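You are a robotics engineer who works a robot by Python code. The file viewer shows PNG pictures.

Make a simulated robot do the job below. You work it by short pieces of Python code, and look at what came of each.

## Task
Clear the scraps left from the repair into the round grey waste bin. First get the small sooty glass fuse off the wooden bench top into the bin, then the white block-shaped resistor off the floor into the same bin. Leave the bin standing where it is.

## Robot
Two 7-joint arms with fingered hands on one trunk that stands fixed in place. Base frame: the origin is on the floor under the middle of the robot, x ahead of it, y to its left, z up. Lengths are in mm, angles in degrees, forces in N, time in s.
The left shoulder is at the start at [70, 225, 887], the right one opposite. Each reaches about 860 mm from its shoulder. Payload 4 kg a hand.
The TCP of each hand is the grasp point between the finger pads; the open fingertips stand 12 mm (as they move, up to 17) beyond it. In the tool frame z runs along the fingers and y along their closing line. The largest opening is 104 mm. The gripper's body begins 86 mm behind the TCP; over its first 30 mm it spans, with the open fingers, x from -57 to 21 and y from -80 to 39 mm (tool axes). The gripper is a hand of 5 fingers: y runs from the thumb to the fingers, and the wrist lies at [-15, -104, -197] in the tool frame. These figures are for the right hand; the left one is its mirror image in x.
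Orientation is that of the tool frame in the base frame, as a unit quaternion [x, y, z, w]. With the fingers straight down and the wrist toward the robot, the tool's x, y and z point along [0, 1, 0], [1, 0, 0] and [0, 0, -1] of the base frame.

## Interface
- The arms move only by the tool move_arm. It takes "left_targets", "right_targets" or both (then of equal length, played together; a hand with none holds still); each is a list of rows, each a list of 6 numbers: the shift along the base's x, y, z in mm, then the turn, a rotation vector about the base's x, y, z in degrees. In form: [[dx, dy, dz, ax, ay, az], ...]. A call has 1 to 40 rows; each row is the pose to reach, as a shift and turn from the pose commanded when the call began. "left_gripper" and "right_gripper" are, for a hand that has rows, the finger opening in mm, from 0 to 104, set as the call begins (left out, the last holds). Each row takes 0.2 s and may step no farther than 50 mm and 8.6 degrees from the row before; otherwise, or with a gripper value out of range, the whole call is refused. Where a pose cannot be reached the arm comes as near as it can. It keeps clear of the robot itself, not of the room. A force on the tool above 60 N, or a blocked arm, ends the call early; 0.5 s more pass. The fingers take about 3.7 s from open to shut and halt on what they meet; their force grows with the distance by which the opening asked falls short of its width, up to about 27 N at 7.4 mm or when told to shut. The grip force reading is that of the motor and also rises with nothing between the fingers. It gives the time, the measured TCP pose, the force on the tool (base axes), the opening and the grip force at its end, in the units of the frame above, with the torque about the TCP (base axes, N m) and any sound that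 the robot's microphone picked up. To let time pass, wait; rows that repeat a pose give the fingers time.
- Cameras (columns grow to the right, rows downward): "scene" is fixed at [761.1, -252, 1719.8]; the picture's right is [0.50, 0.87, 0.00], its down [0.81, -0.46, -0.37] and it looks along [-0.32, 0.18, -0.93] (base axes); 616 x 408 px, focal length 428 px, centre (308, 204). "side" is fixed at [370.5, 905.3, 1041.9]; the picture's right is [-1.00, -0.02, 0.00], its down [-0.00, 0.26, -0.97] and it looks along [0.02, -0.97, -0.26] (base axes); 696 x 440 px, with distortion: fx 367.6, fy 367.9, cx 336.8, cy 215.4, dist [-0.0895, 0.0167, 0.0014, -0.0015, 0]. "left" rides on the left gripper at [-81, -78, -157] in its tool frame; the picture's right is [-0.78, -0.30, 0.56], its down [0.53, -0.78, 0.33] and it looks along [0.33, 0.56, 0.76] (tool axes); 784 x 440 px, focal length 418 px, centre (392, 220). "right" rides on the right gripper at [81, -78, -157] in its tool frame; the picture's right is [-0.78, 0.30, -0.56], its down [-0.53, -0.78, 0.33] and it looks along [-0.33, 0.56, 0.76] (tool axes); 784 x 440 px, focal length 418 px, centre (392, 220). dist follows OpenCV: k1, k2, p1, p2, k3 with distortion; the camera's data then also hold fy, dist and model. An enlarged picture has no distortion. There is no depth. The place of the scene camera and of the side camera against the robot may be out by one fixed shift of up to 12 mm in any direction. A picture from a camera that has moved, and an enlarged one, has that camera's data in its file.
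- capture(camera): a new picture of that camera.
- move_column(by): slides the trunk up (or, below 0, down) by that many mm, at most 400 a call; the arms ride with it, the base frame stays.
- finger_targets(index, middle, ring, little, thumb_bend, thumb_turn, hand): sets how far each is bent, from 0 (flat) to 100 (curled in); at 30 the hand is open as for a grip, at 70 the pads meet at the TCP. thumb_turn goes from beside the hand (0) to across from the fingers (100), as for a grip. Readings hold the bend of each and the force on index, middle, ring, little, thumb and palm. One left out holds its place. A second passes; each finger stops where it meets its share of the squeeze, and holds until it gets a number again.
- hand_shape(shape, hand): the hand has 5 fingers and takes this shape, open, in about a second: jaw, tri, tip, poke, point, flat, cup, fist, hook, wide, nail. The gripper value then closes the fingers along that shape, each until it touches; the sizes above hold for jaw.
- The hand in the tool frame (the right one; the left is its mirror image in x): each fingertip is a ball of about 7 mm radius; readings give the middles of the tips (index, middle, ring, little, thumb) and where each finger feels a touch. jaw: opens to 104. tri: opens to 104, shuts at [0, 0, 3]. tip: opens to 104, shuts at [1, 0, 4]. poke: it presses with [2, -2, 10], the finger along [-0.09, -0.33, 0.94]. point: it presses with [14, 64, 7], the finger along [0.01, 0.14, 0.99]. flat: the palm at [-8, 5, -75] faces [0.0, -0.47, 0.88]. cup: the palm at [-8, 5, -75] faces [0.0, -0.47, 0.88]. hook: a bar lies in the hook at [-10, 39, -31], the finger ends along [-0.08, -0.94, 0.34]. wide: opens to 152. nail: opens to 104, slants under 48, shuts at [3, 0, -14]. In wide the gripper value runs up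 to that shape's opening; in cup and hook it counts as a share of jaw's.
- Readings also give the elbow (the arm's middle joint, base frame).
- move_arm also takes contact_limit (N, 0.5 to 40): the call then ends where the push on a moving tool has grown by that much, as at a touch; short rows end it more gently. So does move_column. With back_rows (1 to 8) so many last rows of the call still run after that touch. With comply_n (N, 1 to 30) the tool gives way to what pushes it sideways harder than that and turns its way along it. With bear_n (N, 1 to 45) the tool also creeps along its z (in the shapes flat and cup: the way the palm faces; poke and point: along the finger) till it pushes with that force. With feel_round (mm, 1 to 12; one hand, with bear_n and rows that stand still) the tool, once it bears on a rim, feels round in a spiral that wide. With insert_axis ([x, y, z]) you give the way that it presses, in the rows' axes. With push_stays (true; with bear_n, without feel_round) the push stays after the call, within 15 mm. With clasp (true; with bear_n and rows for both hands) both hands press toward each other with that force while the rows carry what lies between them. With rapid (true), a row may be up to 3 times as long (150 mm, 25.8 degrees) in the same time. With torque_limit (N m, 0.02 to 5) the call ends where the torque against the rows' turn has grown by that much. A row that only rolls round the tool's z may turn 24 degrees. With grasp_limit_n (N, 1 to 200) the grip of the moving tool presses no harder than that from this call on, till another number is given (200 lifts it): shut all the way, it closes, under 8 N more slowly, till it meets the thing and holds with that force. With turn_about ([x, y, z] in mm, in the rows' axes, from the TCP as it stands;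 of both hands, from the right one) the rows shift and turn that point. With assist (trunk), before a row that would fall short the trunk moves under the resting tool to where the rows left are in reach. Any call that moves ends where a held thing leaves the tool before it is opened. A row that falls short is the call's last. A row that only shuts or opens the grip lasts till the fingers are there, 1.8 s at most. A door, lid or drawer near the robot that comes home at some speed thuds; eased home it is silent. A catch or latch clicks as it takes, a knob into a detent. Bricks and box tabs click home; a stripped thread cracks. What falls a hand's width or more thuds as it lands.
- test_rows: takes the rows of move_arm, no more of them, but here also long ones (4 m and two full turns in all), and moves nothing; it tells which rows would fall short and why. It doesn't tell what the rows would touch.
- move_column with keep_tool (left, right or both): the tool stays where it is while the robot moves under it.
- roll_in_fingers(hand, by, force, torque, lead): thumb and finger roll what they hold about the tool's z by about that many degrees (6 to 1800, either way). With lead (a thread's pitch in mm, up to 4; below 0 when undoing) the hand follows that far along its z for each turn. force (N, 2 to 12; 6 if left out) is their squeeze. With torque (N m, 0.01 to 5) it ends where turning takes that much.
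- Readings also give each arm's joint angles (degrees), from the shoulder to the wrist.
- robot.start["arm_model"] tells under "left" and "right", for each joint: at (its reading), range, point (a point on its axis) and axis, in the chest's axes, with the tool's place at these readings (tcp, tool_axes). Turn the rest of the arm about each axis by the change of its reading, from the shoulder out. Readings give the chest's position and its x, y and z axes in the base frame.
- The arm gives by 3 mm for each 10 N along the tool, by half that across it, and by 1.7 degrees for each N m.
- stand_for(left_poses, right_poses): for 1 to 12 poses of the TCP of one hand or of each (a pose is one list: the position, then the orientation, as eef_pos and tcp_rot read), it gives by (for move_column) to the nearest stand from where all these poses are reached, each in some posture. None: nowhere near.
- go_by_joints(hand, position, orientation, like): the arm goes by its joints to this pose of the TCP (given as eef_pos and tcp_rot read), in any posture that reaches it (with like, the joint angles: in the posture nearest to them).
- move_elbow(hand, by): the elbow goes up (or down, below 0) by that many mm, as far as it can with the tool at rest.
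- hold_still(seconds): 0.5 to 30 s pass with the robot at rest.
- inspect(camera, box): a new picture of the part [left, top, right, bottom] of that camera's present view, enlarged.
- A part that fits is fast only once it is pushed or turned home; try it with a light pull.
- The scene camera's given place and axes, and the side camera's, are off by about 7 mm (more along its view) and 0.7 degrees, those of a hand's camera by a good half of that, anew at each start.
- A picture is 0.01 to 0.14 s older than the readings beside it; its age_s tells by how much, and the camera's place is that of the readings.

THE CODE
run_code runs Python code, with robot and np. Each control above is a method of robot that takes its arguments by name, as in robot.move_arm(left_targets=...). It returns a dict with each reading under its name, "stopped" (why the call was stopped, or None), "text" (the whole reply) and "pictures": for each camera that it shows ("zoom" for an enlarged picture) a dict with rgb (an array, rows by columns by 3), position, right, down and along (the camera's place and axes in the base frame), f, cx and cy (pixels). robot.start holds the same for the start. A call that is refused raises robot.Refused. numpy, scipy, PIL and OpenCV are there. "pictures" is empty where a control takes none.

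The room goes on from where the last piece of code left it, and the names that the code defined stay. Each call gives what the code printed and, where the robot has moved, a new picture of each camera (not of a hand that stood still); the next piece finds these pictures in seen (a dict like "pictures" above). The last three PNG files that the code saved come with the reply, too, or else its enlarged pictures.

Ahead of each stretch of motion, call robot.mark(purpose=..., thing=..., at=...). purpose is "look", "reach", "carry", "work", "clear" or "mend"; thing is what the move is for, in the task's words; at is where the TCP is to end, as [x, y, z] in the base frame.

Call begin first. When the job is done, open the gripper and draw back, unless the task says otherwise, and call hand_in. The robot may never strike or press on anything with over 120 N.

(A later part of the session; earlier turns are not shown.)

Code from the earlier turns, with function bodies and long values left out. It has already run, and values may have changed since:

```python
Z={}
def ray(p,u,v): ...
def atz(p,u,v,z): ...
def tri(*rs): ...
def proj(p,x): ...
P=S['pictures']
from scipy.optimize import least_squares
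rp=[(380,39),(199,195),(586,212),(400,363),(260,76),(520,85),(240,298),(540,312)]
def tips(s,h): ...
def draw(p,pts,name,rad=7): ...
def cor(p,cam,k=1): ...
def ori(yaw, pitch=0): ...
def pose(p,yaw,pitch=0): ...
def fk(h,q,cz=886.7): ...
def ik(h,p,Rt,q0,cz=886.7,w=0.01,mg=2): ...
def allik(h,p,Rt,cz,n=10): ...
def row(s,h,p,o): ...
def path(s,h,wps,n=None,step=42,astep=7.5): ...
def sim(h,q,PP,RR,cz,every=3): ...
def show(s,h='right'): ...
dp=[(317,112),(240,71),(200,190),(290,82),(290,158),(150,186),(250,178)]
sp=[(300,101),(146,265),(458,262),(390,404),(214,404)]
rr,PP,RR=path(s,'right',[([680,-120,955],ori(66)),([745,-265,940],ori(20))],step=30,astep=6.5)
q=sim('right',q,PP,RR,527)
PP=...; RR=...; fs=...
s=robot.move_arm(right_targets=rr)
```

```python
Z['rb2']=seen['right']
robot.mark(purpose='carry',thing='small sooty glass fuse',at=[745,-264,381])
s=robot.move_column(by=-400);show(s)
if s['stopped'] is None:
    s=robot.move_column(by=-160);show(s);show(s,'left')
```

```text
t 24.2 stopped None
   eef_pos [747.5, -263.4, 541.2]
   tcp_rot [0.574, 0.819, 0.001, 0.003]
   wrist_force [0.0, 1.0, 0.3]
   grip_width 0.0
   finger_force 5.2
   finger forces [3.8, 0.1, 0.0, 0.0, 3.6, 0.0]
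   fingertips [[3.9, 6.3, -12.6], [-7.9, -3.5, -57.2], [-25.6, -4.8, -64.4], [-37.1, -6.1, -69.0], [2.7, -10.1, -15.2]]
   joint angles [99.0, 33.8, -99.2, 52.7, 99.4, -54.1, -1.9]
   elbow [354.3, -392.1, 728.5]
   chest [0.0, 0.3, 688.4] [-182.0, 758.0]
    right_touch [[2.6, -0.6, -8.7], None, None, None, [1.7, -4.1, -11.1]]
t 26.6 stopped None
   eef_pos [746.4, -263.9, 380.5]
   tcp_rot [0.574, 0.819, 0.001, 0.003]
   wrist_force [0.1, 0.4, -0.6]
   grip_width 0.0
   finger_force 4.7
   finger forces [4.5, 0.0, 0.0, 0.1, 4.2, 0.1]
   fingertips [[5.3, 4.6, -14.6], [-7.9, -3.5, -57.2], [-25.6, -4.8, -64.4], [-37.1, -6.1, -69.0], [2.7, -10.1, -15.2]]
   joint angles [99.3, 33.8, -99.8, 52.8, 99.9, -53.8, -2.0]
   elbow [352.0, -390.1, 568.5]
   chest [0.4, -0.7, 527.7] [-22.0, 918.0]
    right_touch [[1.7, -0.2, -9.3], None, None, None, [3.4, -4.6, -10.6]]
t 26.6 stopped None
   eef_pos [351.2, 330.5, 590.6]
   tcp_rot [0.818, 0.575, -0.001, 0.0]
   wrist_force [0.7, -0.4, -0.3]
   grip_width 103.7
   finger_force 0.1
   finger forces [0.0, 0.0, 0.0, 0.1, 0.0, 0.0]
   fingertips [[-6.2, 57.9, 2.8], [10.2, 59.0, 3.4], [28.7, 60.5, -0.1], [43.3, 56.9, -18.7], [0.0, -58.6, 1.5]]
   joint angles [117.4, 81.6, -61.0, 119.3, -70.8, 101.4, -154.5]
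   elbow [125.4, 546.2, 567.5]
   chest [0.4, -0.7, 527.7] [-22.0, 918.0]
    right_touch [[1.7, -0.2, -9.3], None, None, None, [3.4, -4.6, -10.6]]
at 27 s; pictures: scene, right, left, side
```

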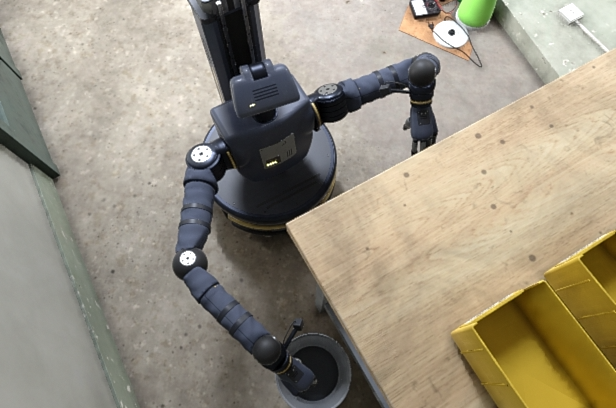

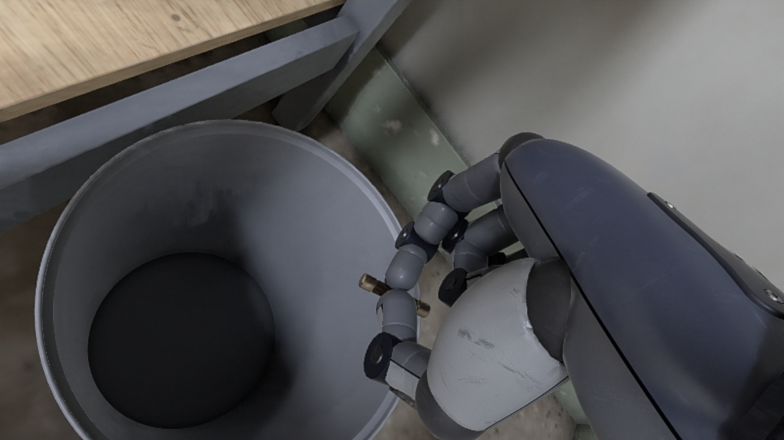

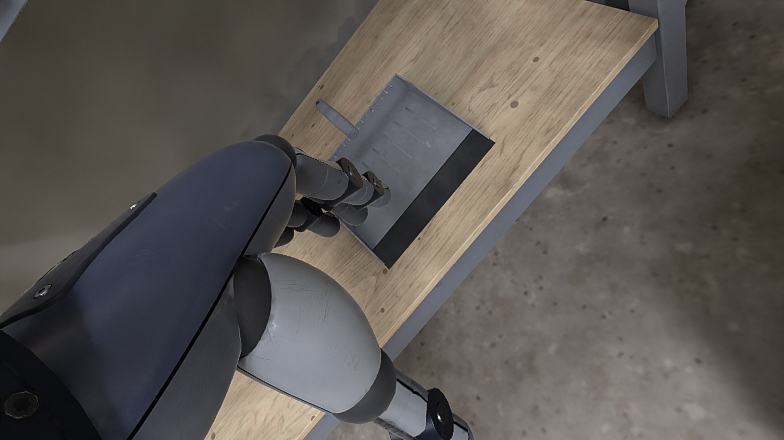

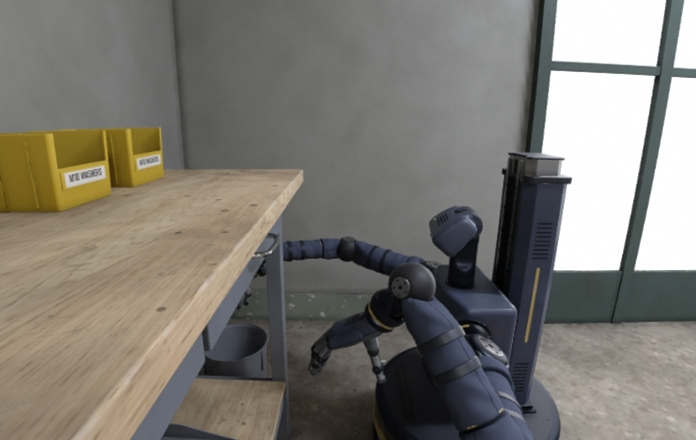

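```python
Z['rb3']=seen['right']
p2=[(160,284),(67,372),(232,345),(135,435),(97,306),(212,305),(205,405),(85,418)]
p3=[(225,120),(35,305),(100,168),(330,150),(388,208),(58,405),(385,422),(52,232)]
def fitbin(sets):
    def res(q):
        r=[]
        th=np.linspace(0,2*np.pi,5000);C=np.c_[q[0]+q[3]*np.cos(th),q[1]+q[3]*np.sin(th),np.full_like(th,q[2])]
        for p,pts in sets:
            for u,v in pts:
                o,d=ray(p,u,v);x=atz(p,u,v,q[2])
                r.append(np.linalg.norm(np.cross(C-o,d),axis=1).min()*np.sign(np.hypot(x[0]-q[0],x[1]-q[1])-q[3]))
        return r
    f=least_squares(res,[760,-230,270,120],diff_step=1e-3);return f.x,f.fun
for k in (0,0.6):
    print(fitbin([(cor(Z['rb2'],'right',k),p2),(cor(Z['rb3'],'right',k),p3),(cor(Z['rb'],'right',k),rp),(cor(Z['db'],'side'),dp)]))
rr,PP,RR=path(s,'right',[([755,-230,310],ori(20)),([755,-228,200],ori(20))],step=28)
print(robot.test_rows(right_targets=rr)['text'])
Z['rf6']=robot.inspect(camera='right',box=[290,225,500,343])['pictures']['zoom']
robot.inspect(camera='scene',box=[230,300,390,406]);
```

```text
(array([ 756.3, -227.4,  276.5,  118.7]), array([-0.9, -0.5,  2. ,  1.5,  2.1, -2.7, -0.4,  3.1, -2.6, -1.9, -3.2,
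       -1.8, -1.2, -0.1,  3.5, -2.6,  2.7,  2.9, -1.1, -0.6,  4.4,  0.6,
        2.8, -1.5, -3. ,  1.4,  0.3, -2.1, -1.8,  1.2, -1.9]))
(array([ 754.3, -223.4,  278.7,  117.5]), array([-0.3,  0.1,  1.8,  2.2,  2.8, -2.6, -0.2,  3.8, -4.4, -3.7, -5.5,
       -2.6, -1.3, -1. ,  5.2, -4.8,  4.3,  4.8, -2.7, -0.6,  6.5,  0.5,
        4.1, -2.9, -2.9,  2.2,  0.3, -1.5, -2. ,  1.6, -2. ]))
every row is in reach
right fingertips at the last pose, as now bent (base frame): [[758.0, -222.0, 214.0], [755.0, -237.0, 257.0], [759.0, -253.0, 264.0], [762.0, -265.0, 269.0], [744.0, -229.0, 215.0]]
at 27 s; pictures: scene, side, 075_zoom.png, 076_zoom.png
```

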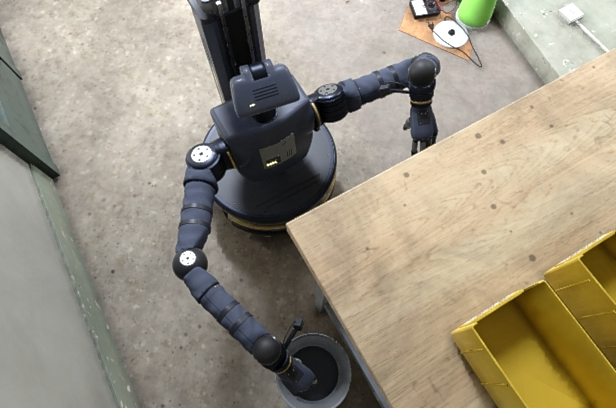

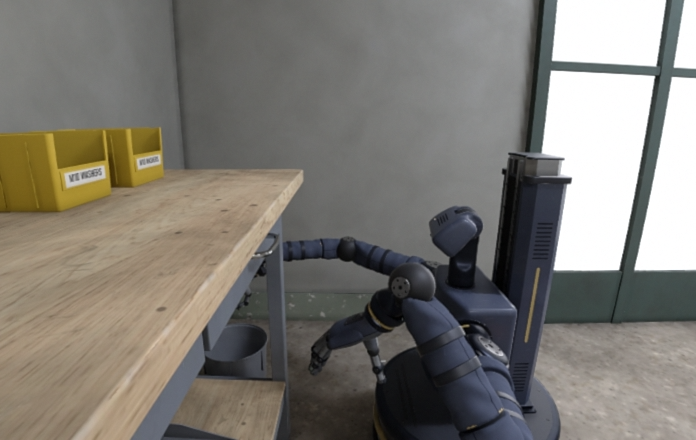

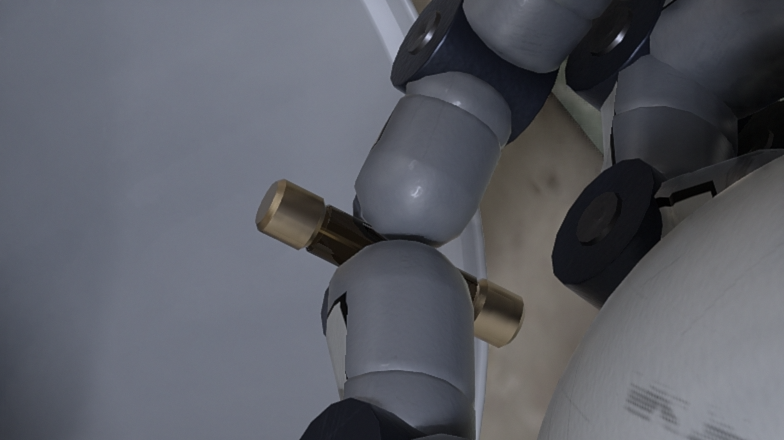

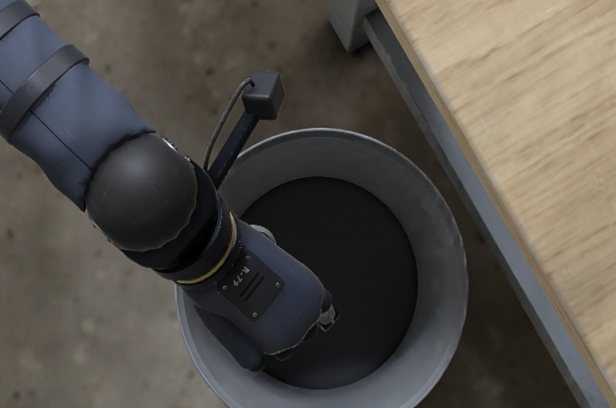

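```python
robot.mark(purpose='carry',thing='small sooty glass fuse',at=[757,-226,190])
rr,PP,RR=path(s,'right',[([756,-229,310],ori(20)),([757,-226,190],ori(20))],step=28)
s=robot.move_arm(right_targets=rr);show(s)
if s['stopped'] is None and np.linalg.norm(np.array(s['right_eef_pos'])-[757,-226,190])<15:
    robot.mark(purpose='clear',thing='small sooty glass fuse',at=[757,-226,190])
    s=robot.move_arm(right_targets=[[0]*6],right_gripper=21);show(s)
    print([l for l in s['text'].split('\n') if not l.startswith(('left','right'))])
Z['rb4']=robot.inspect(camera='right',box=[0,200,420,440])['pictures']['zoom']
Z['sr2']=robot.inspect(camera='scene',box=[158,254,218,294])['pictures']['zoom']
Z['sb2']=robot.inspect(camera='scene',box=[255,325,380,408])['pictures']['zoom']
```

```text
t 29.1 stopped None
   eef_pos [754.9, -224.5, 192.0]
   tcp_rot [0.574, 0.819, 0.001, -0.002]
   wrist_force [0.6, 0.2, -0.5]
   grip_width 0.0
   finger_force 5.2
   finger forces [4.5, 0.0, 0.0, 0.0, 4.3, 0.0]
   fingertips [[5.3, 4.6, -14.6], [-7.9, -3.5, -57.2], [-25.6, -4.8, -64.4], [-37.1, -6.1, -69.0], [2.7, -10.1, -15.2]]
   joint angles [80.2, 25.0, -99.7, 42.4, 97.0, -37.3, -3.9]
   elbow [372.3, -346.5, 470.9]
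   chest [0.4, -0.6, 528.1] [-22.0, 918.0]
    right_touch [[2.2, 0.2, -8.8], None, None, None, [3.2, -5.1, -11.5]]
    right joints allow a turn about the tool's z of [70.0, -20.0]
t 30.6 stopped None
   eef_pos [755.0, -224.7, 192.2]
   tcp_rot [0.574, 0.819, 0.001, -0.002]
   wrist_force [0.6, -0.1, 0.0]
   grip_width 20.9
   finger_force 0.1
   finger forces [0.0, 0.0, 0.0, 0.1, 0.0, 0.0]
   fingertips [[3.1, 17.4, -14.8], [-7.7, -4.6, -47.3], [-25.8, -5.4, -58.6], [-36.7, -6.7, -63.1], [3.1, -18.9, -14.9]]
   joint angles [80.3, 25.0, -99.8, 42.4, 96.9, -37.3, -3.9]
   elbow [372.3, -346.5, 470.9]
   chest [0.4, -0.7, 528.1] [-22.0, 918.0]
    left_mean force [0.06, 0.1, 0.1]
    right_mean force [0.18, -0.25, 0.04]
    right joints allow a turn about the tool's z of [70.0, -20.0]
    heard thud
['t: 30.6', 'trunk travel left (down, up): [-22.0, 918.0]', 'chest position: [0.4, -0.7, 528.1]', 'chest axes: [[1.0, 0.0, -0.0002], [0.0, 1.0, -0.0001], [0.0002, 0.0001, 1.0]]', 'heard: thud']
at 31 s; pictures: scene, right, side, 080_zoom.png, 081_zoom.png, 082_zoom.png
```

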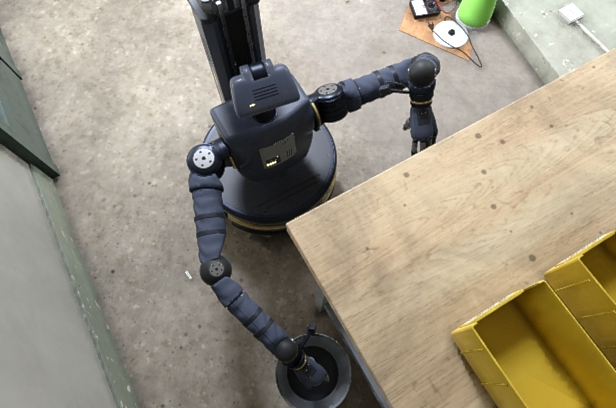

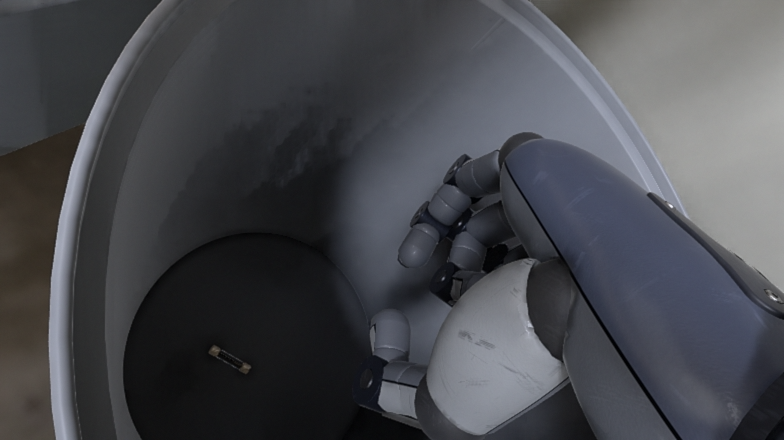

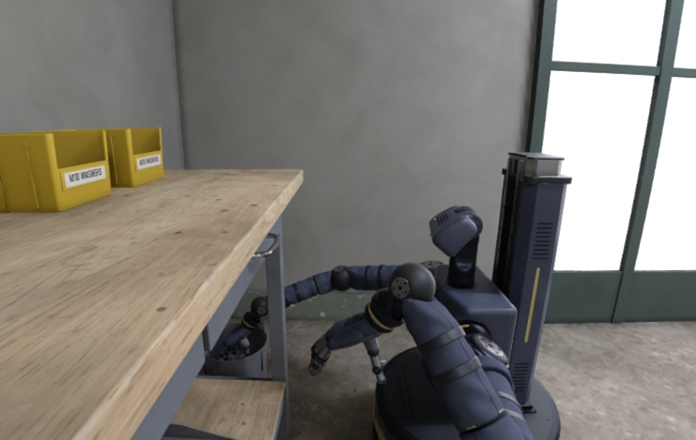

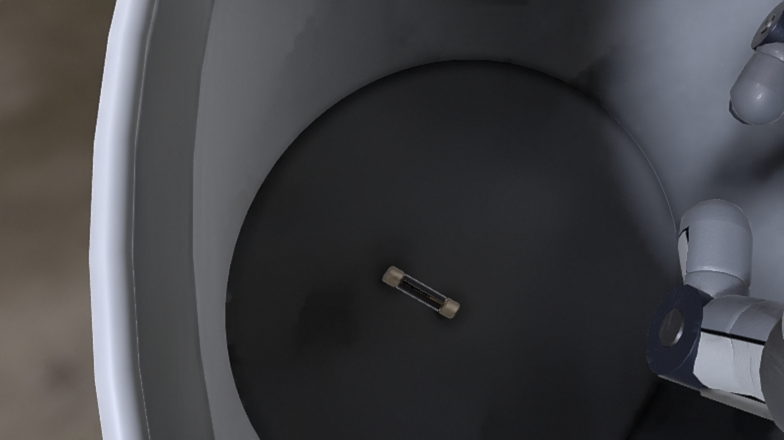

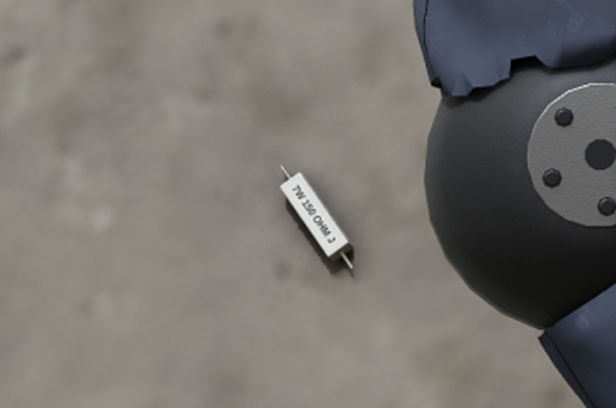

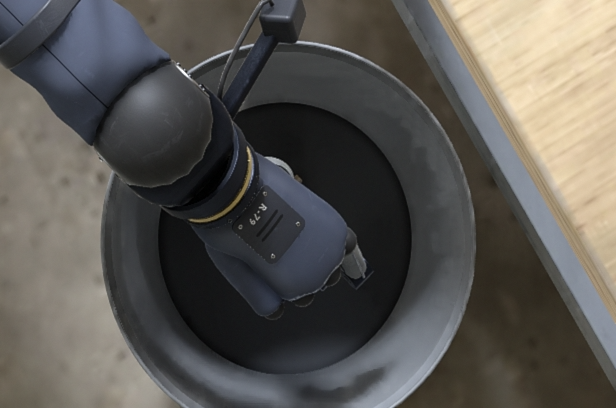

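```python
for k in (0.5,0.75,1):
    print(k,tri(ray(cor(Z['sr2'],'scene',k),314.5,214.5),ray(cor(Z['db'],'side'),659,184)),atz(cor(Z['sr2'],'scene',k),314.5,214.5,9))
print(atz(cor(Z['db'],'side'),659,184,9))
# scene camera's offset at floor level, from the bin's bottom
print(atz(Z['sb'],299,266,5))
for yaw in (-81,99):
    rr,PP,RR=path(s,'right',[([752,-229,325],ori(20)),([570,-370,318],ori(20+(yaw-20)*0.3)),([215,-482,90],ori(yaw-(yaw-20)*0.04)),([190,-485,25],ori(yaw))],step=44)
    print(yaw,len(rr),robot.test_rows(right_targets=rr)['text'])
print(PP)
```

```text
0.5 (array([ 195.5, -485.6,   12.7]), [1.4847546200286863, 1.4847546200287451]) [ 192.8 -486.4    9. ]
0.75 (array([ 193.1, -484. ,   15.2]), [4.359383056381545, 4.359383056381606]) [ 186.5 -485.6    9. ]
1 (array([ 190.7, -482.3,   17.6]), [7.229634618852614, 7.22963461885263]) [ 180.2 -484.8    9. ]
[ 196.4 -489.8    9. ]
[ 774.  -238.8    5. ]
-81 26 every row is in reach
right fingertips at the last pose, as now bent (base frame): [[197.0, -504.0, 37.0], [183.0, -484.0, 70.0], [166.0, -484.0, 80.0], [154.0, -485.0, 86.0], [191.0, -467.0, 38.0]]
99 26 every row is in reach
right fingertips at the last pose, as now bent (base frame): [[186.0, -469.0, 37.0], [200.0, -489.0, 70.0], [217.0, -488.0, 80.0], [229.0, -487.0, 86.0], [192.0, -505.0, 38.0]]
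[[ 755.  -224.7  209. ]
 [ 754.7 -225.1  242.8]
 [ 754.  -226.1  288.2]
 [ 752.9 -227.7  318.3]
 [ 750.6 -230.5  325. ]
 [ 736.6 -243.7  324.6]
 [ 710.9 -266.5  323.9]
 [ 677.4 -294.8  322.8]
 [ 640.3 -324.2  321.5]
 [ 603.4 -350.6  319.9]
 [ 570.8 -369.6  318.1]
 [ 540.8 -383.2  314.1]
 [ 509.  -396.3  306.1]
 [ 476.  -408.9  294.4]
 [ 442.4 -420.9  279.4]
 [ 408.6 -432.2  261.6]
 [ 375.3 -442.7  241.4]
 [ 343.1 -452.2  219.2]
 [ 312.4 -460.6  195.3]
 [ 283.8 -467.9  170.3]
 [ 257.8 -474.   144.4]
 [ 235.2 -478.6  118.2]
 [ 216.3 -481.8   92. ]
 [ 201.6 -483.9   61.2]
 [ 193.6 -484.8   37.1]
 [ 190.  -485.    25. ]]
at 31 s; pictures: scene, side
```

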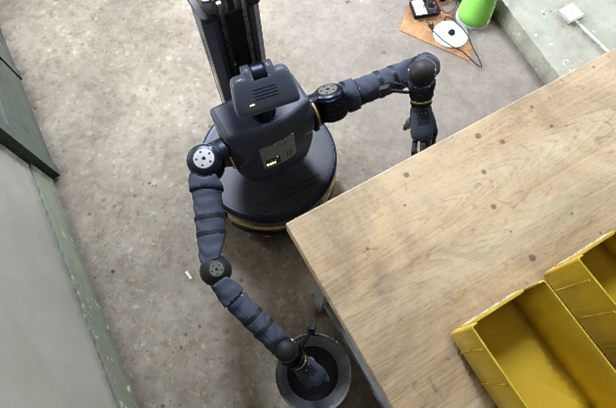

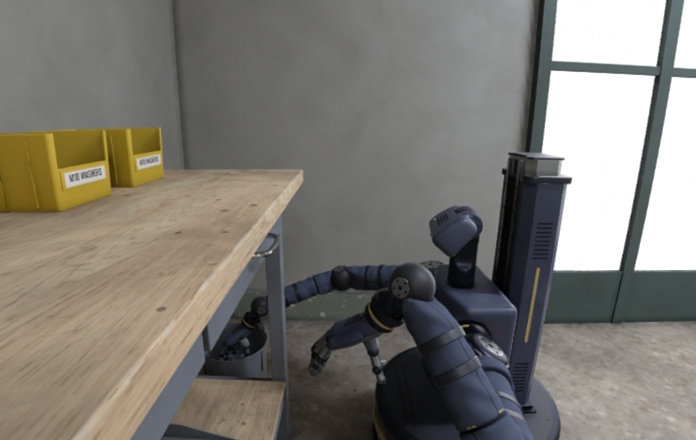

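```python
yaw=99
rr,PP,RR=path(s,'right',[([752,-229,325],ori(20)),([570,-370,318],ori(46)),([220,-481,90],ori(96)),([196,-484.5,25],ori(yaw))],step=44)
robot.mark(purpose='reach',thing='white block-shaped resistor',at=[196,-484.5,25])
s=robot.move_arm(right_targets=rr);show(s)
Z['rr1']=robot.inspect(camera='right',box=[260,225,500,360])['pictures']['zoom']
Z['sb3']=robot.inspect(camera='scene',box=[240,310,390,408])['pictures']['zoom']
```

```text
t 36.4 stopped None
   eef_pos [196.7, -486.7, 22.7]
   tcp_rot [-0.081, 0.997, -0.001, -0.002]
   wrist_force [-1.0, -0.4, 0.3]
   grip_width 20.9
   finger_force 0.0
   finger forces [0.0, 0.0, 0.0, 0.1, 0.1, 0.0]
   fingertips [[3.0, 18.7, -13.1], [-7.7, -4.6, -47.3], [-24.8, -7.8, -55.0], [-36.2, -8.1, -62.0], [3.1, -18.9, -14.9]]
   joint angles [62.6, 86.5, -127.3, 84.8, 147.3, -49.0, -146.4]
   elbow [95.9, -552.5, 500.8]
   chest [0.3, -0.7, 527.3] [-22.0, 918.0]
    right joints allow a turn about the tool's z of [20.0, -140.0]
at 36 s; pictures: scene, right, side, 088_zoom.png, 089_zoom.png
```

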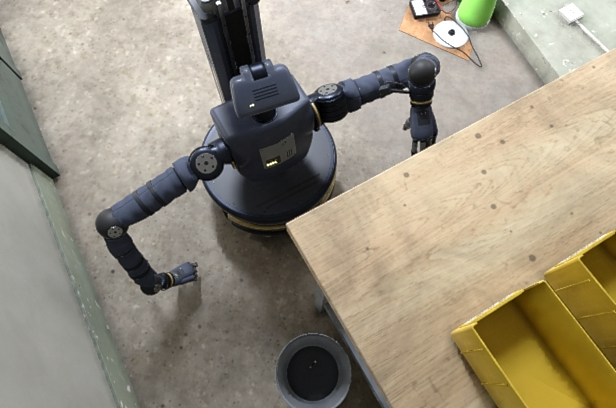

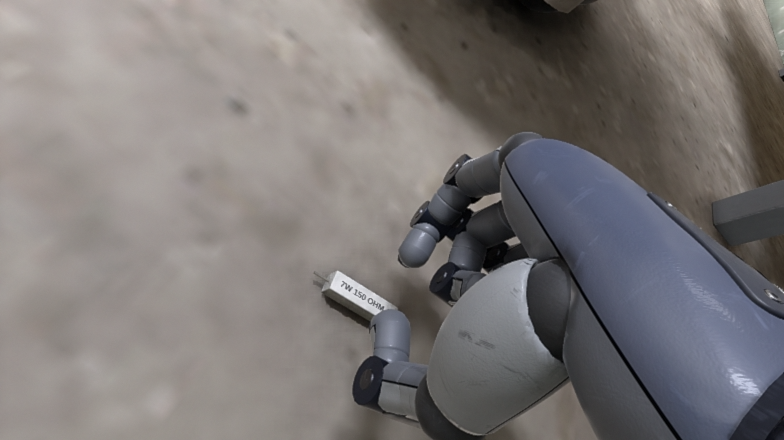

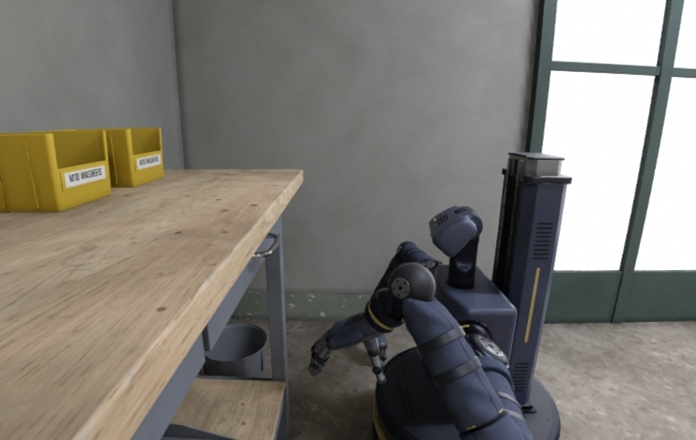

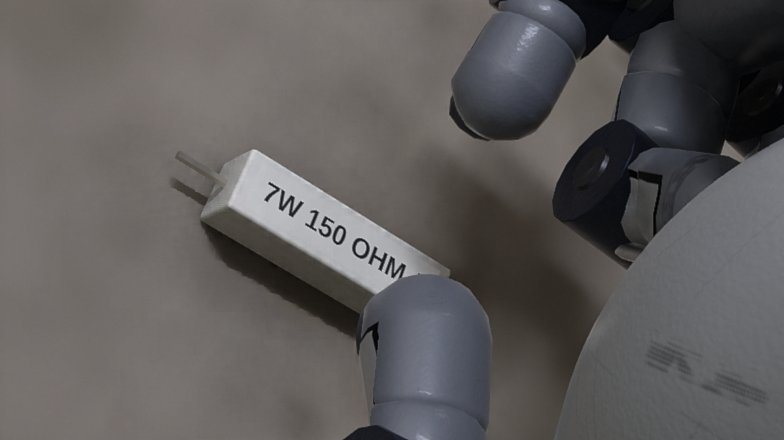

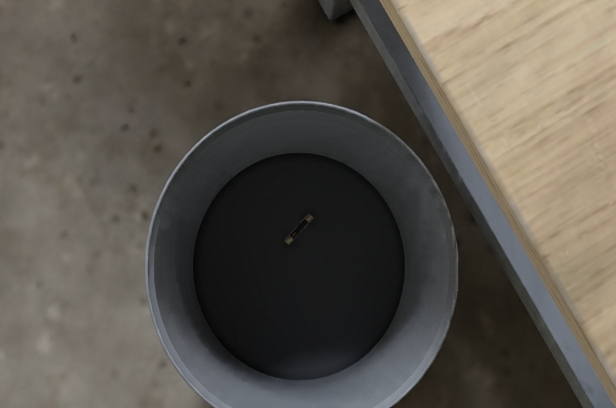

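```python
p=cor(Z['rr1'],'right',0.8)
b0=atz(p,201,221,0);print(b0)
for h in (8,9,10):
    A,B,C=atz(p,229,207,h),atz(p,254,149,h),atz(p,451,270,h)
    c=(A+C)/2;print(h,A,B,C,'w',np.linalg.norm(A-B),'l',np.linalg.norm(C-B),'mid',c,'head',np.degrees(np.arctan2(*(C-B)[1::-1])))
print(tips(s,'right')[[0,4]].mean(0))
```

```text
[ 173.8 -495.1    0. ]
8 [ 174.1 -494.5    8. ] [ 172.5 -485.1    8. ] [ 208.4 -479.7    8. ] w 9.48644827904186 l 36.3603534574671 mid [ 191.3 -487.1    8. ] head 8.595111482849966
9 [ 173.8 -494.9    9. ] [ 172.2 -485.7    9. ] [ 208.  -480.3    9. ] w 9.430907012771161 l 36.147470825983106 mid [ 190.9 -487.6    9. ] head 8.595111482849937
10 [ 173.6 -495.4   10. ] [ 172.  -486.2   10. ] [ 207.5 -480.8   10. ] w 9.375365746500409 l 35.93458819449912 mid [ 190.5 -488.1   10. ] head 8.59511148285
[ 193.8 -487.3   36.7]
at 36 s; pictures: none, as the robot has not moved
```

```python
robot.mark(purpose='reach',thing='white block-shaped resistor',at=[194,-487,-6])
# rows count from the commanded pose, about [197,-485.5,23.5]
d=np.array([-3,-1.0,-27])
s=robot.move_arm(right_targets=[[d[0]*a,d[1]*a,d[2]*b,0,0,-0.5*a] for a,b in ((0.6,0.3),(1,0.65),(1,0.9),(1,1))]);show(s)
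if max(s['right_finger forces'])<1:
    s=robot.move_arm(right_targets=[[0]*6]*6,bear_n=3);show(s)
Z['rr2']=robot.inspect(camera='right',box=[290,225,500,343])['pictures']['zoom']
print(tips(s,'right')[[0,4]].mean(0))
```

```text
t 37.6 stopped None
   eef_pos [194.1, -486.5, -3.0]
   tcp_rot [-0.076, 0.997, -0.001, -0.001]
   wrist_force [-0.4, -0.7, -0.2]
   grip_width 20.9
   finger_force 0.0
   finger forces [0.1, 0.0, 0.1, 0.1, 0.0, 0.0]
   fingertips [[3.0, 18.7, -13.1], [-7.7, -4.6, -47.3], [-24.8, -7.8, -55.0], [-36.2, -8.1, -62.0], [3.1, -18.9, -14.9]]
   joint angles [50.0, 82.4, -118.8, 80.2, 152.5, -47.5, -150.9]
   elbow [113.0, -552.2, 478.7]
   chest [0.3, -0.7, 527.5] [-22.0, 918.0]
    right joints allow a turn about the tool's z of [10.0, -150.0]
t 39.1 stopped None
   eef_pos [193.3, -486.5, -6.5]
   tcp_rot [-0.076, 0.997, -0.001, -0.001]
   wrist_force [0.0, 0.6, 2.5]
   grip_width 21.3
   finger_force 0.1
   finger forces [2.5, 0.0, 0.0, 0.1, 0.1, 0.0]
   fingertips [[3.2, 18.0, -14.5], [-7.7, -4.6, -47.3], [-24.8, -7.8, -55.0], [-36.2, -8.1, -62.0], [3.1, -18.9, -14.9]]
   joint angles [49.4, 81.8, -118.7, 79.5, 153.3, -47.4, -151.6]
   elbow [112.5, -548.4, 479.3]
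   chest [0.3, -0.6, 527.5] [-22.0, 918.0]
    left_mean force [-0.16, 0.09, -0.08]
    right_mean force [0.13, -0.24, 1.42]
    right_touch [[6.6, 14.5, -7.9], None, None, None, None]
    right joints allow a turn about the tool's z of [10.0, -150.0]
[ 190.3 -487.4    8.2]
at 39 s; pictures: scene, right, side, 093_zoom.png
```

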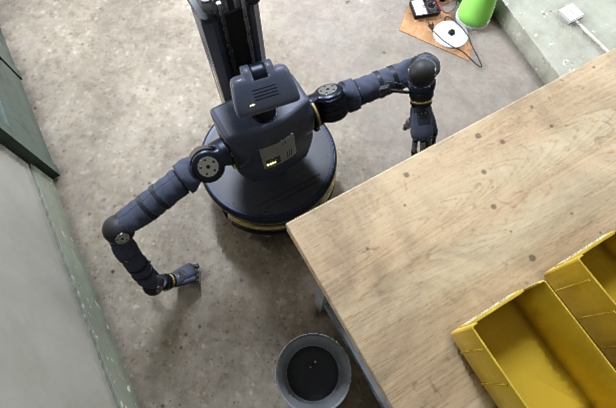

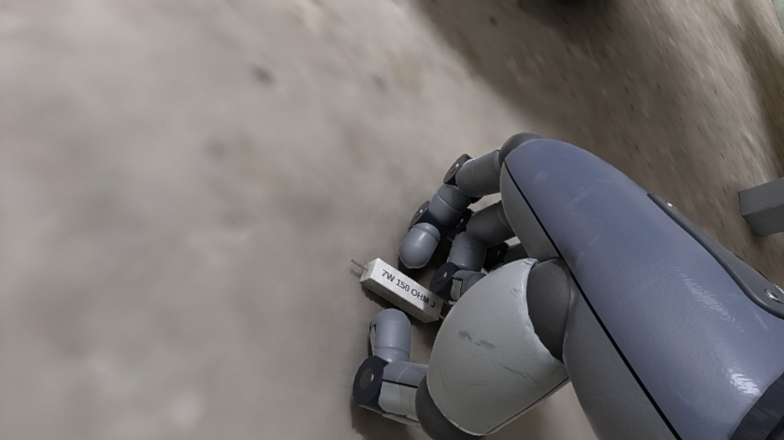

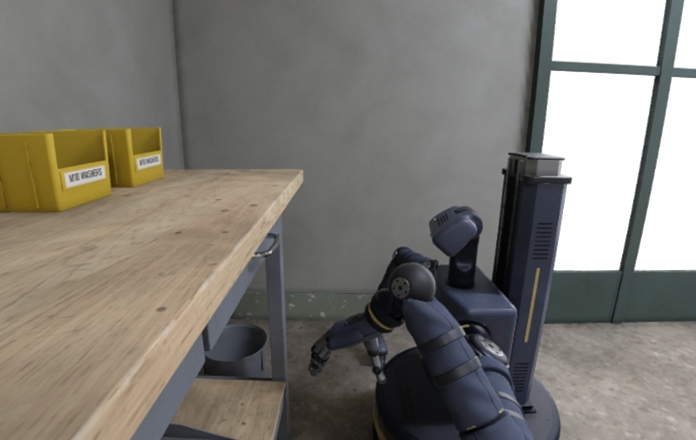

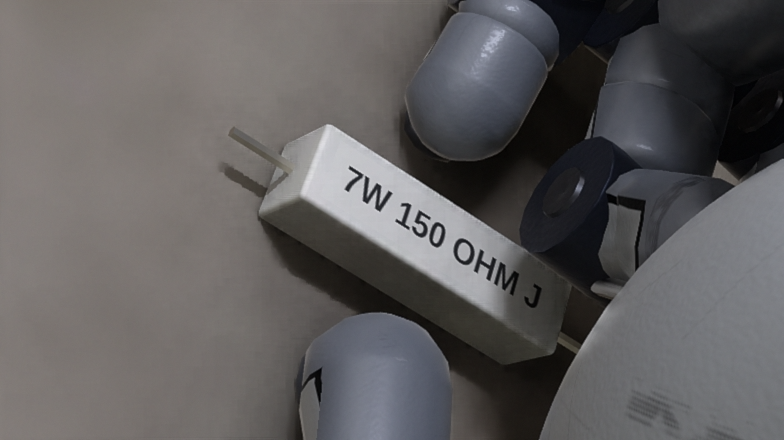

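```python
s=robot.move_arm(right_targets=[[0]*6],right_gripper=0,grasp_limit_n=5,bear_n=3);show(s)
ff=s['right_finger forces']
if ff[0]>2 and ff[4]>2:
    robot.mark(purpose='carry',thing='white block-shaped resistor',at=[193,-486.5,33])
    s=robot.move_arm(right_targets=[[0,0,8*i,0,0,0] for i in range(1,6)]);show(s)
Z['rr3']=robot.inspect(camera='right',box=[290,225,500,343])['pictures']['zoom']
```

```text
t 40.8 stopped None
   eef_pos [193.0, -486.5, -6.8]
   tcp_rot [-0.076, 0.997, -0.001, -0.001]
   wrist_force [-0.3, 0.2, 2.6]
   grip_width 7.8
   finger_force 5.0
   finger forces [5.1, 0.0, 0.0, 0.1, 2.9, 0.1]
   fingertips [[3.9, 9.4, -14.3], [-7.5, -3.6, -52.5], [-24.5, -6.3, -60.4], [-36.2, -8.2, -66.6], [3.1, -11.8, -16.2]]
   joint angles [49.3, 81.7, -118.7, 79.4, 153.3, -47.4, -151.7]
   elbow [112.5, -548.4, 479.3]
   chest [0.3, -0.6, 527.5] [-22.0, 918.0]
    right_touch [[3.8, 7.5, -10.5], None, None, None, [2.7, -5.1, -16.4]]
    right joints allow a turn about the tool's z of [10.0, -150.0]
t 42.2 stopped None
   eef_pos [195.3, -486.3, 31.3]
   tcp_rot [-0.076, 0.997, -0.001, -0.001]
   wrist_force [-0.3, 1.0, 0.0]
   grip_width 7.0
   finger_force 5.4
   finger forces [3.0, 0.1, 0.1, 0.0, 3.2, 0.0]
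   fingertips [[3.9, 9.4, -14.3], [-7.7, -2.4, -57.3], [-25.1, -5.3, -63.8], [-37.2, -6.9, -68.9], [1.7, -12.3, -16.1]]
   joint angles [53.1, 88.8, -116.0, 86.6, 144.6, -49.7, -144.2]
   elbow [85.4, -554.1, 504.0]
   chest [0.3, -0.7, 527.5] [-22.0, 918.0]
    right_touch [[2.0, 3.6, -13.6], None, None, None, [2.4, -5.1, -15.1]]
    right joints allow a turn about the tool's z of [20.0, -130.0]
at 42 s; pictures: scene, right, side, 097_zoom.png
```

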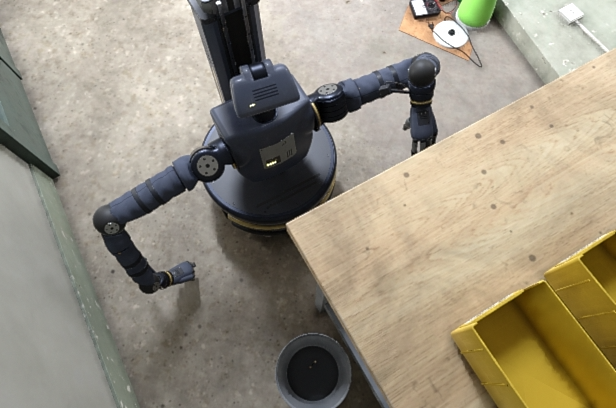

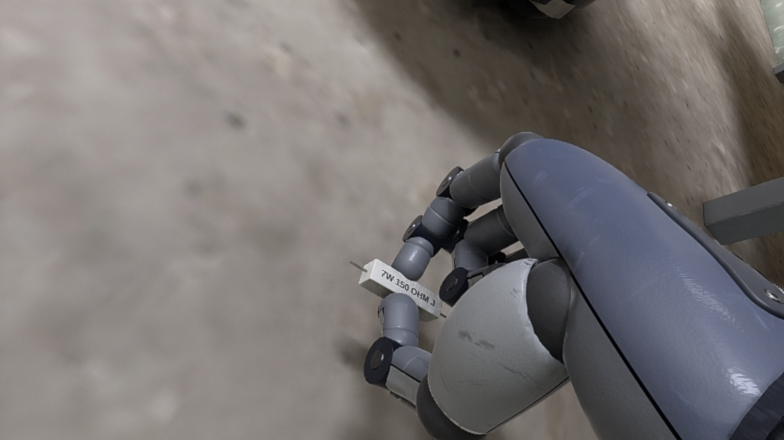

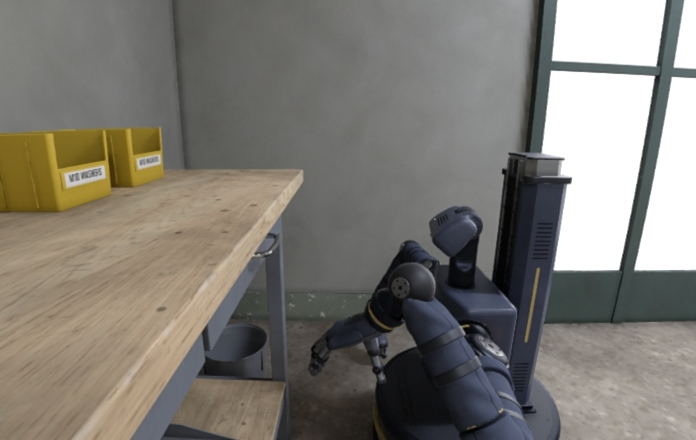

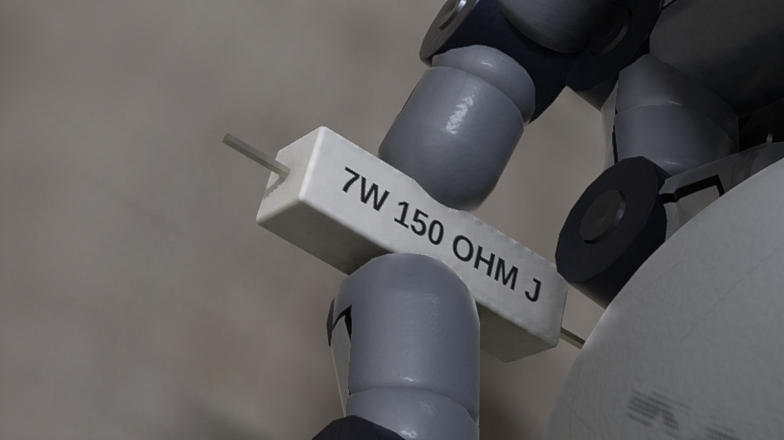

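```python
rr,PP,RR=path(s,'right',[([235,-477,100],ori(95)),([570,-370,318],ori(46)),([756,-232,325],ori(20)),([766,-228,190],ori(20))],step=36)
t=robot.test_rows(right_targets=rr)['text'];print(len(rr),t)
if t.startswith('every'):
    robot.mark(purpose='carry',thing='white block-shaped resistor',at=[766,-228,190])
    s=robot.move_arm(right_targets=rr);show(s)
```

```text
26 every row is in reach
right fingertips at the last pose, as now bent (base frame): [[772.0, -221.0, 205.0], [766.0, -236.0, 248.0], [768.0, -254.0, 255.0], [772.0, -265.0, 260.0], [753.0, -230.0, 207.0]]
t 47.9 stopped None
   eef_pos [763.7, -228.1, 191.9]
   tcp_rot [0.573, 0.819, -0.001, 0.001]
   wrist_force [-0.1, 0.0, 0.0]
   grip_width 7.0
   finger_force 5.2
   finger forces [3.2, 0.0, 0.0, 0.1, 3.1, 0.0]
   fingertips [[3.9, 9.4, -14.3], [-7.7, -2.4, -57.3], [-25.1, -5.3, -63.8], [-37.2, -6.9, -68.9], [1.9, -11.3, -16.7]]
   joint angles [74.6, 23.1, -82.0, 38.0, 84.3, -43.3, -7.6]
   elbow [371.4, -337.4, 447.4]
   chest [0.2, -0.6, 525.1] [-22.0, 918.0]
    right_touch [[1.9, 3.1, -12.4], None, None, None, [3.2, -5.0, -14.7]]
    right joints allow a turn about the tool's z of [70.0, -10.0]
at 48 s; pictures: scene, right, side
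```

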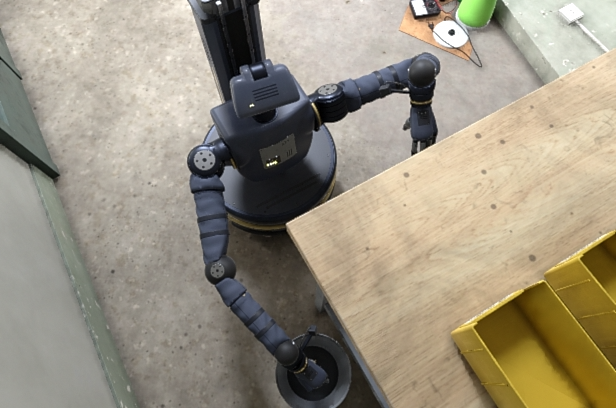

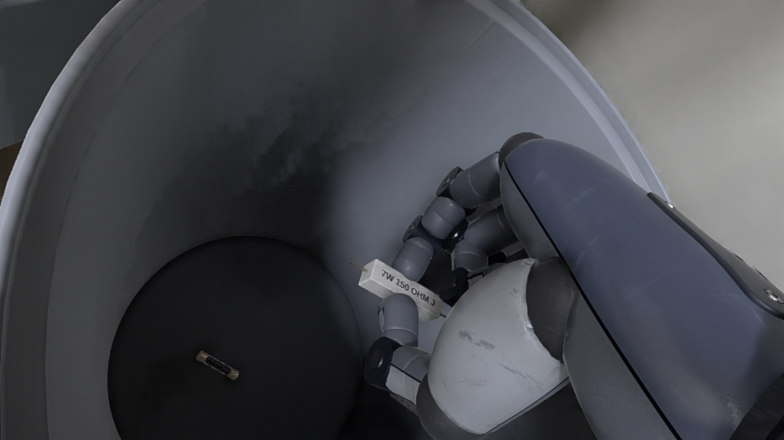

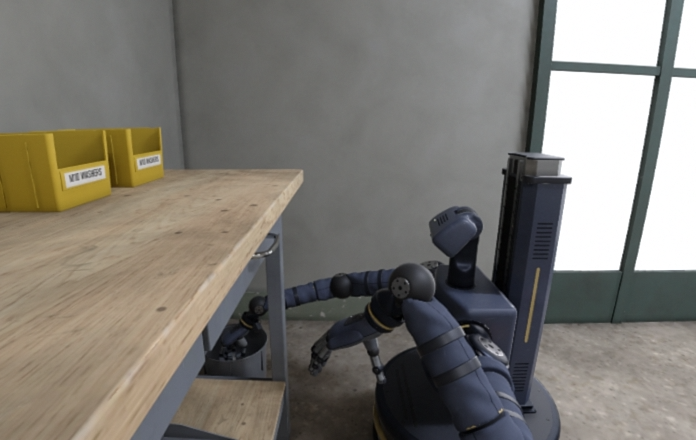

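```python
robot.mark(purpose='clear',thing='white block-shaped resistor',at=[764,-228,192])
s=robot.move_arm(right_targets=[[0]*6],right_gripper=26);show(s)
```

```text
t 49.4 stopped None
   eef_pos [762.9, -228.0, 193.1]
   tcp_rot [0.573, 0.819, -0.001, 0.001]
   wrist_force [0.2, -0.3, 0.0]
   grip_width 25.6
   finger_force 0.0
   finger forces [0.0, 0.0, 0.0, 0.0, 0.0, 0.0]
   fingertips [[1.6, 20.8, -14.4], [-7.8, -4.3, -47.5], [-25.2, -6.3, -56.0], [-36.0, -8.9, -63.2], [2.4, -20.8, -15.1]]
   joint angles [74.7, 23.2, -82.0, 38.1, 84.2, -43.3, -7.4]
   elbow [371.7, -338.1, 445.6]
   chest [0.2, -0.6, 525.1] [-22.0, 918.0]
    left_mean force [0.09, 0.09, 0.07]
    right_mean force [0.13, -0.08, -0.16]
    right joints allow a turn about the tool's z of [70.0, -10.0]
    heard thud
at 49 s; pictures: scene, right, side
```

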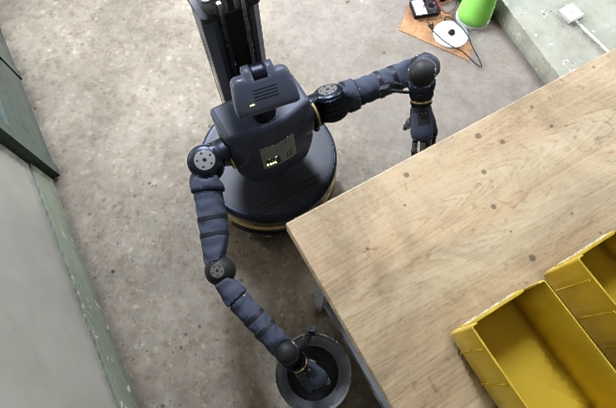

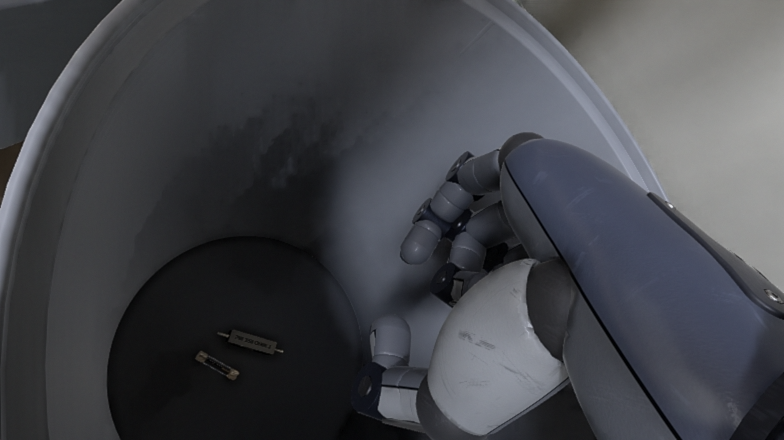

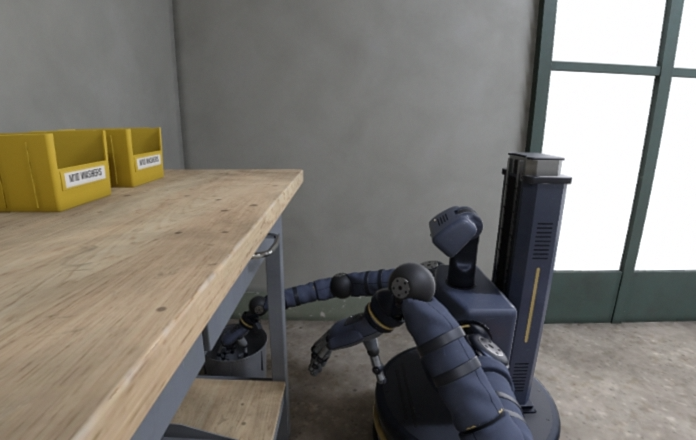

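```python
robot.mark(purpose='clear',thing='round grey waste bin',at=[620,-360,440])
rr,PP,RR=path(s,'right',[([753,-231,330],ori(20)),([620,-360,440],ori(20))],step=42)
s=robot.move_arm(right_targets=rr,right_gripper=100);show(s)
robot.inspect(camera='scene',box=[240,310,390,408]);robot.inspect(camera='scene',box=[283,350,343,390]);
```

```text
t 52.1 stopped None
   eef_pos [621.1, -359.9, 435.3]
   tcp_rot [0.573, 0.819, 0.001, -0.001]
   wrist_force [-0.6, 0.7, -0.8]
   grip_width 98.4
   finger_force 0.0
   finger forces [0.0, 0.1, 0.0, 0.0, 0.0, 0.0]
   fingertips [[-0.4, 56.3, 2.6], [-7.7, -4.0, -47.5], [-24.5, -6.9, -55.2], [-36.5, -7.5, -61.6], [0.9, -57.9, 1.9]]
   joint angles [95.2, 61.3, -79.2, 83.2, 89.3, -68.6, 2.4]
   elbow [245.2, -505.5, 549.0]
   chest [-0.0, 0.2, 529.6] [-22.0, 918.0]
    right joints allow a turn about the tool's z of [150.0, -80.0]
at 52 s; pictures: scene, right, side, 105_zoom.png, 106_zoom.png
```

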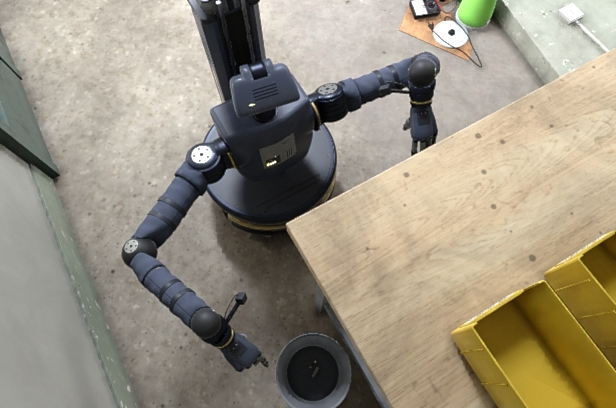

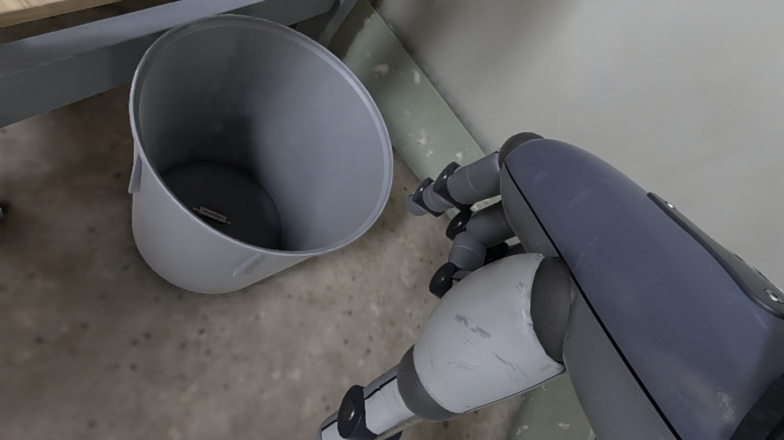

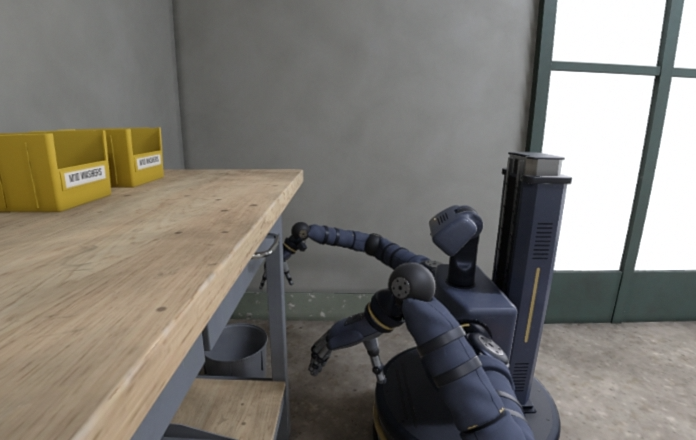

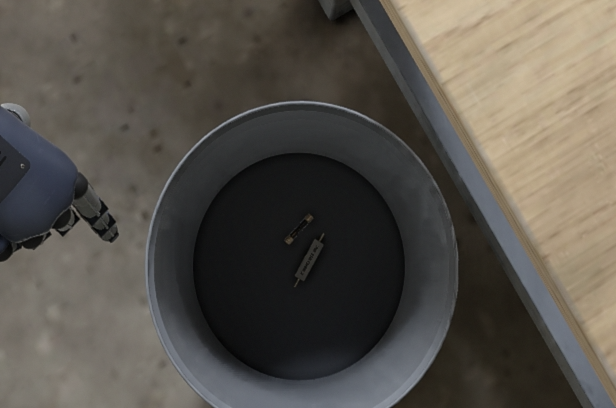

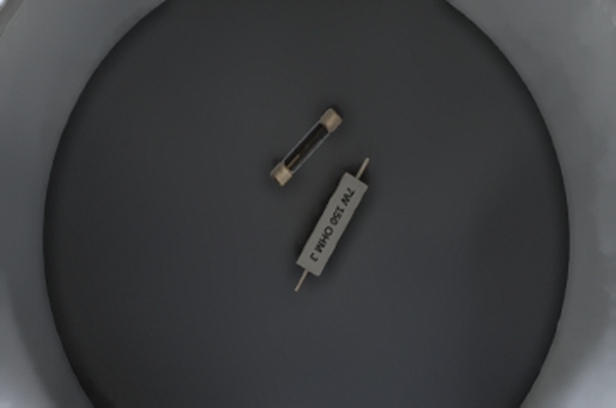

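Request:
hand_in()

```text
Handed in.
```

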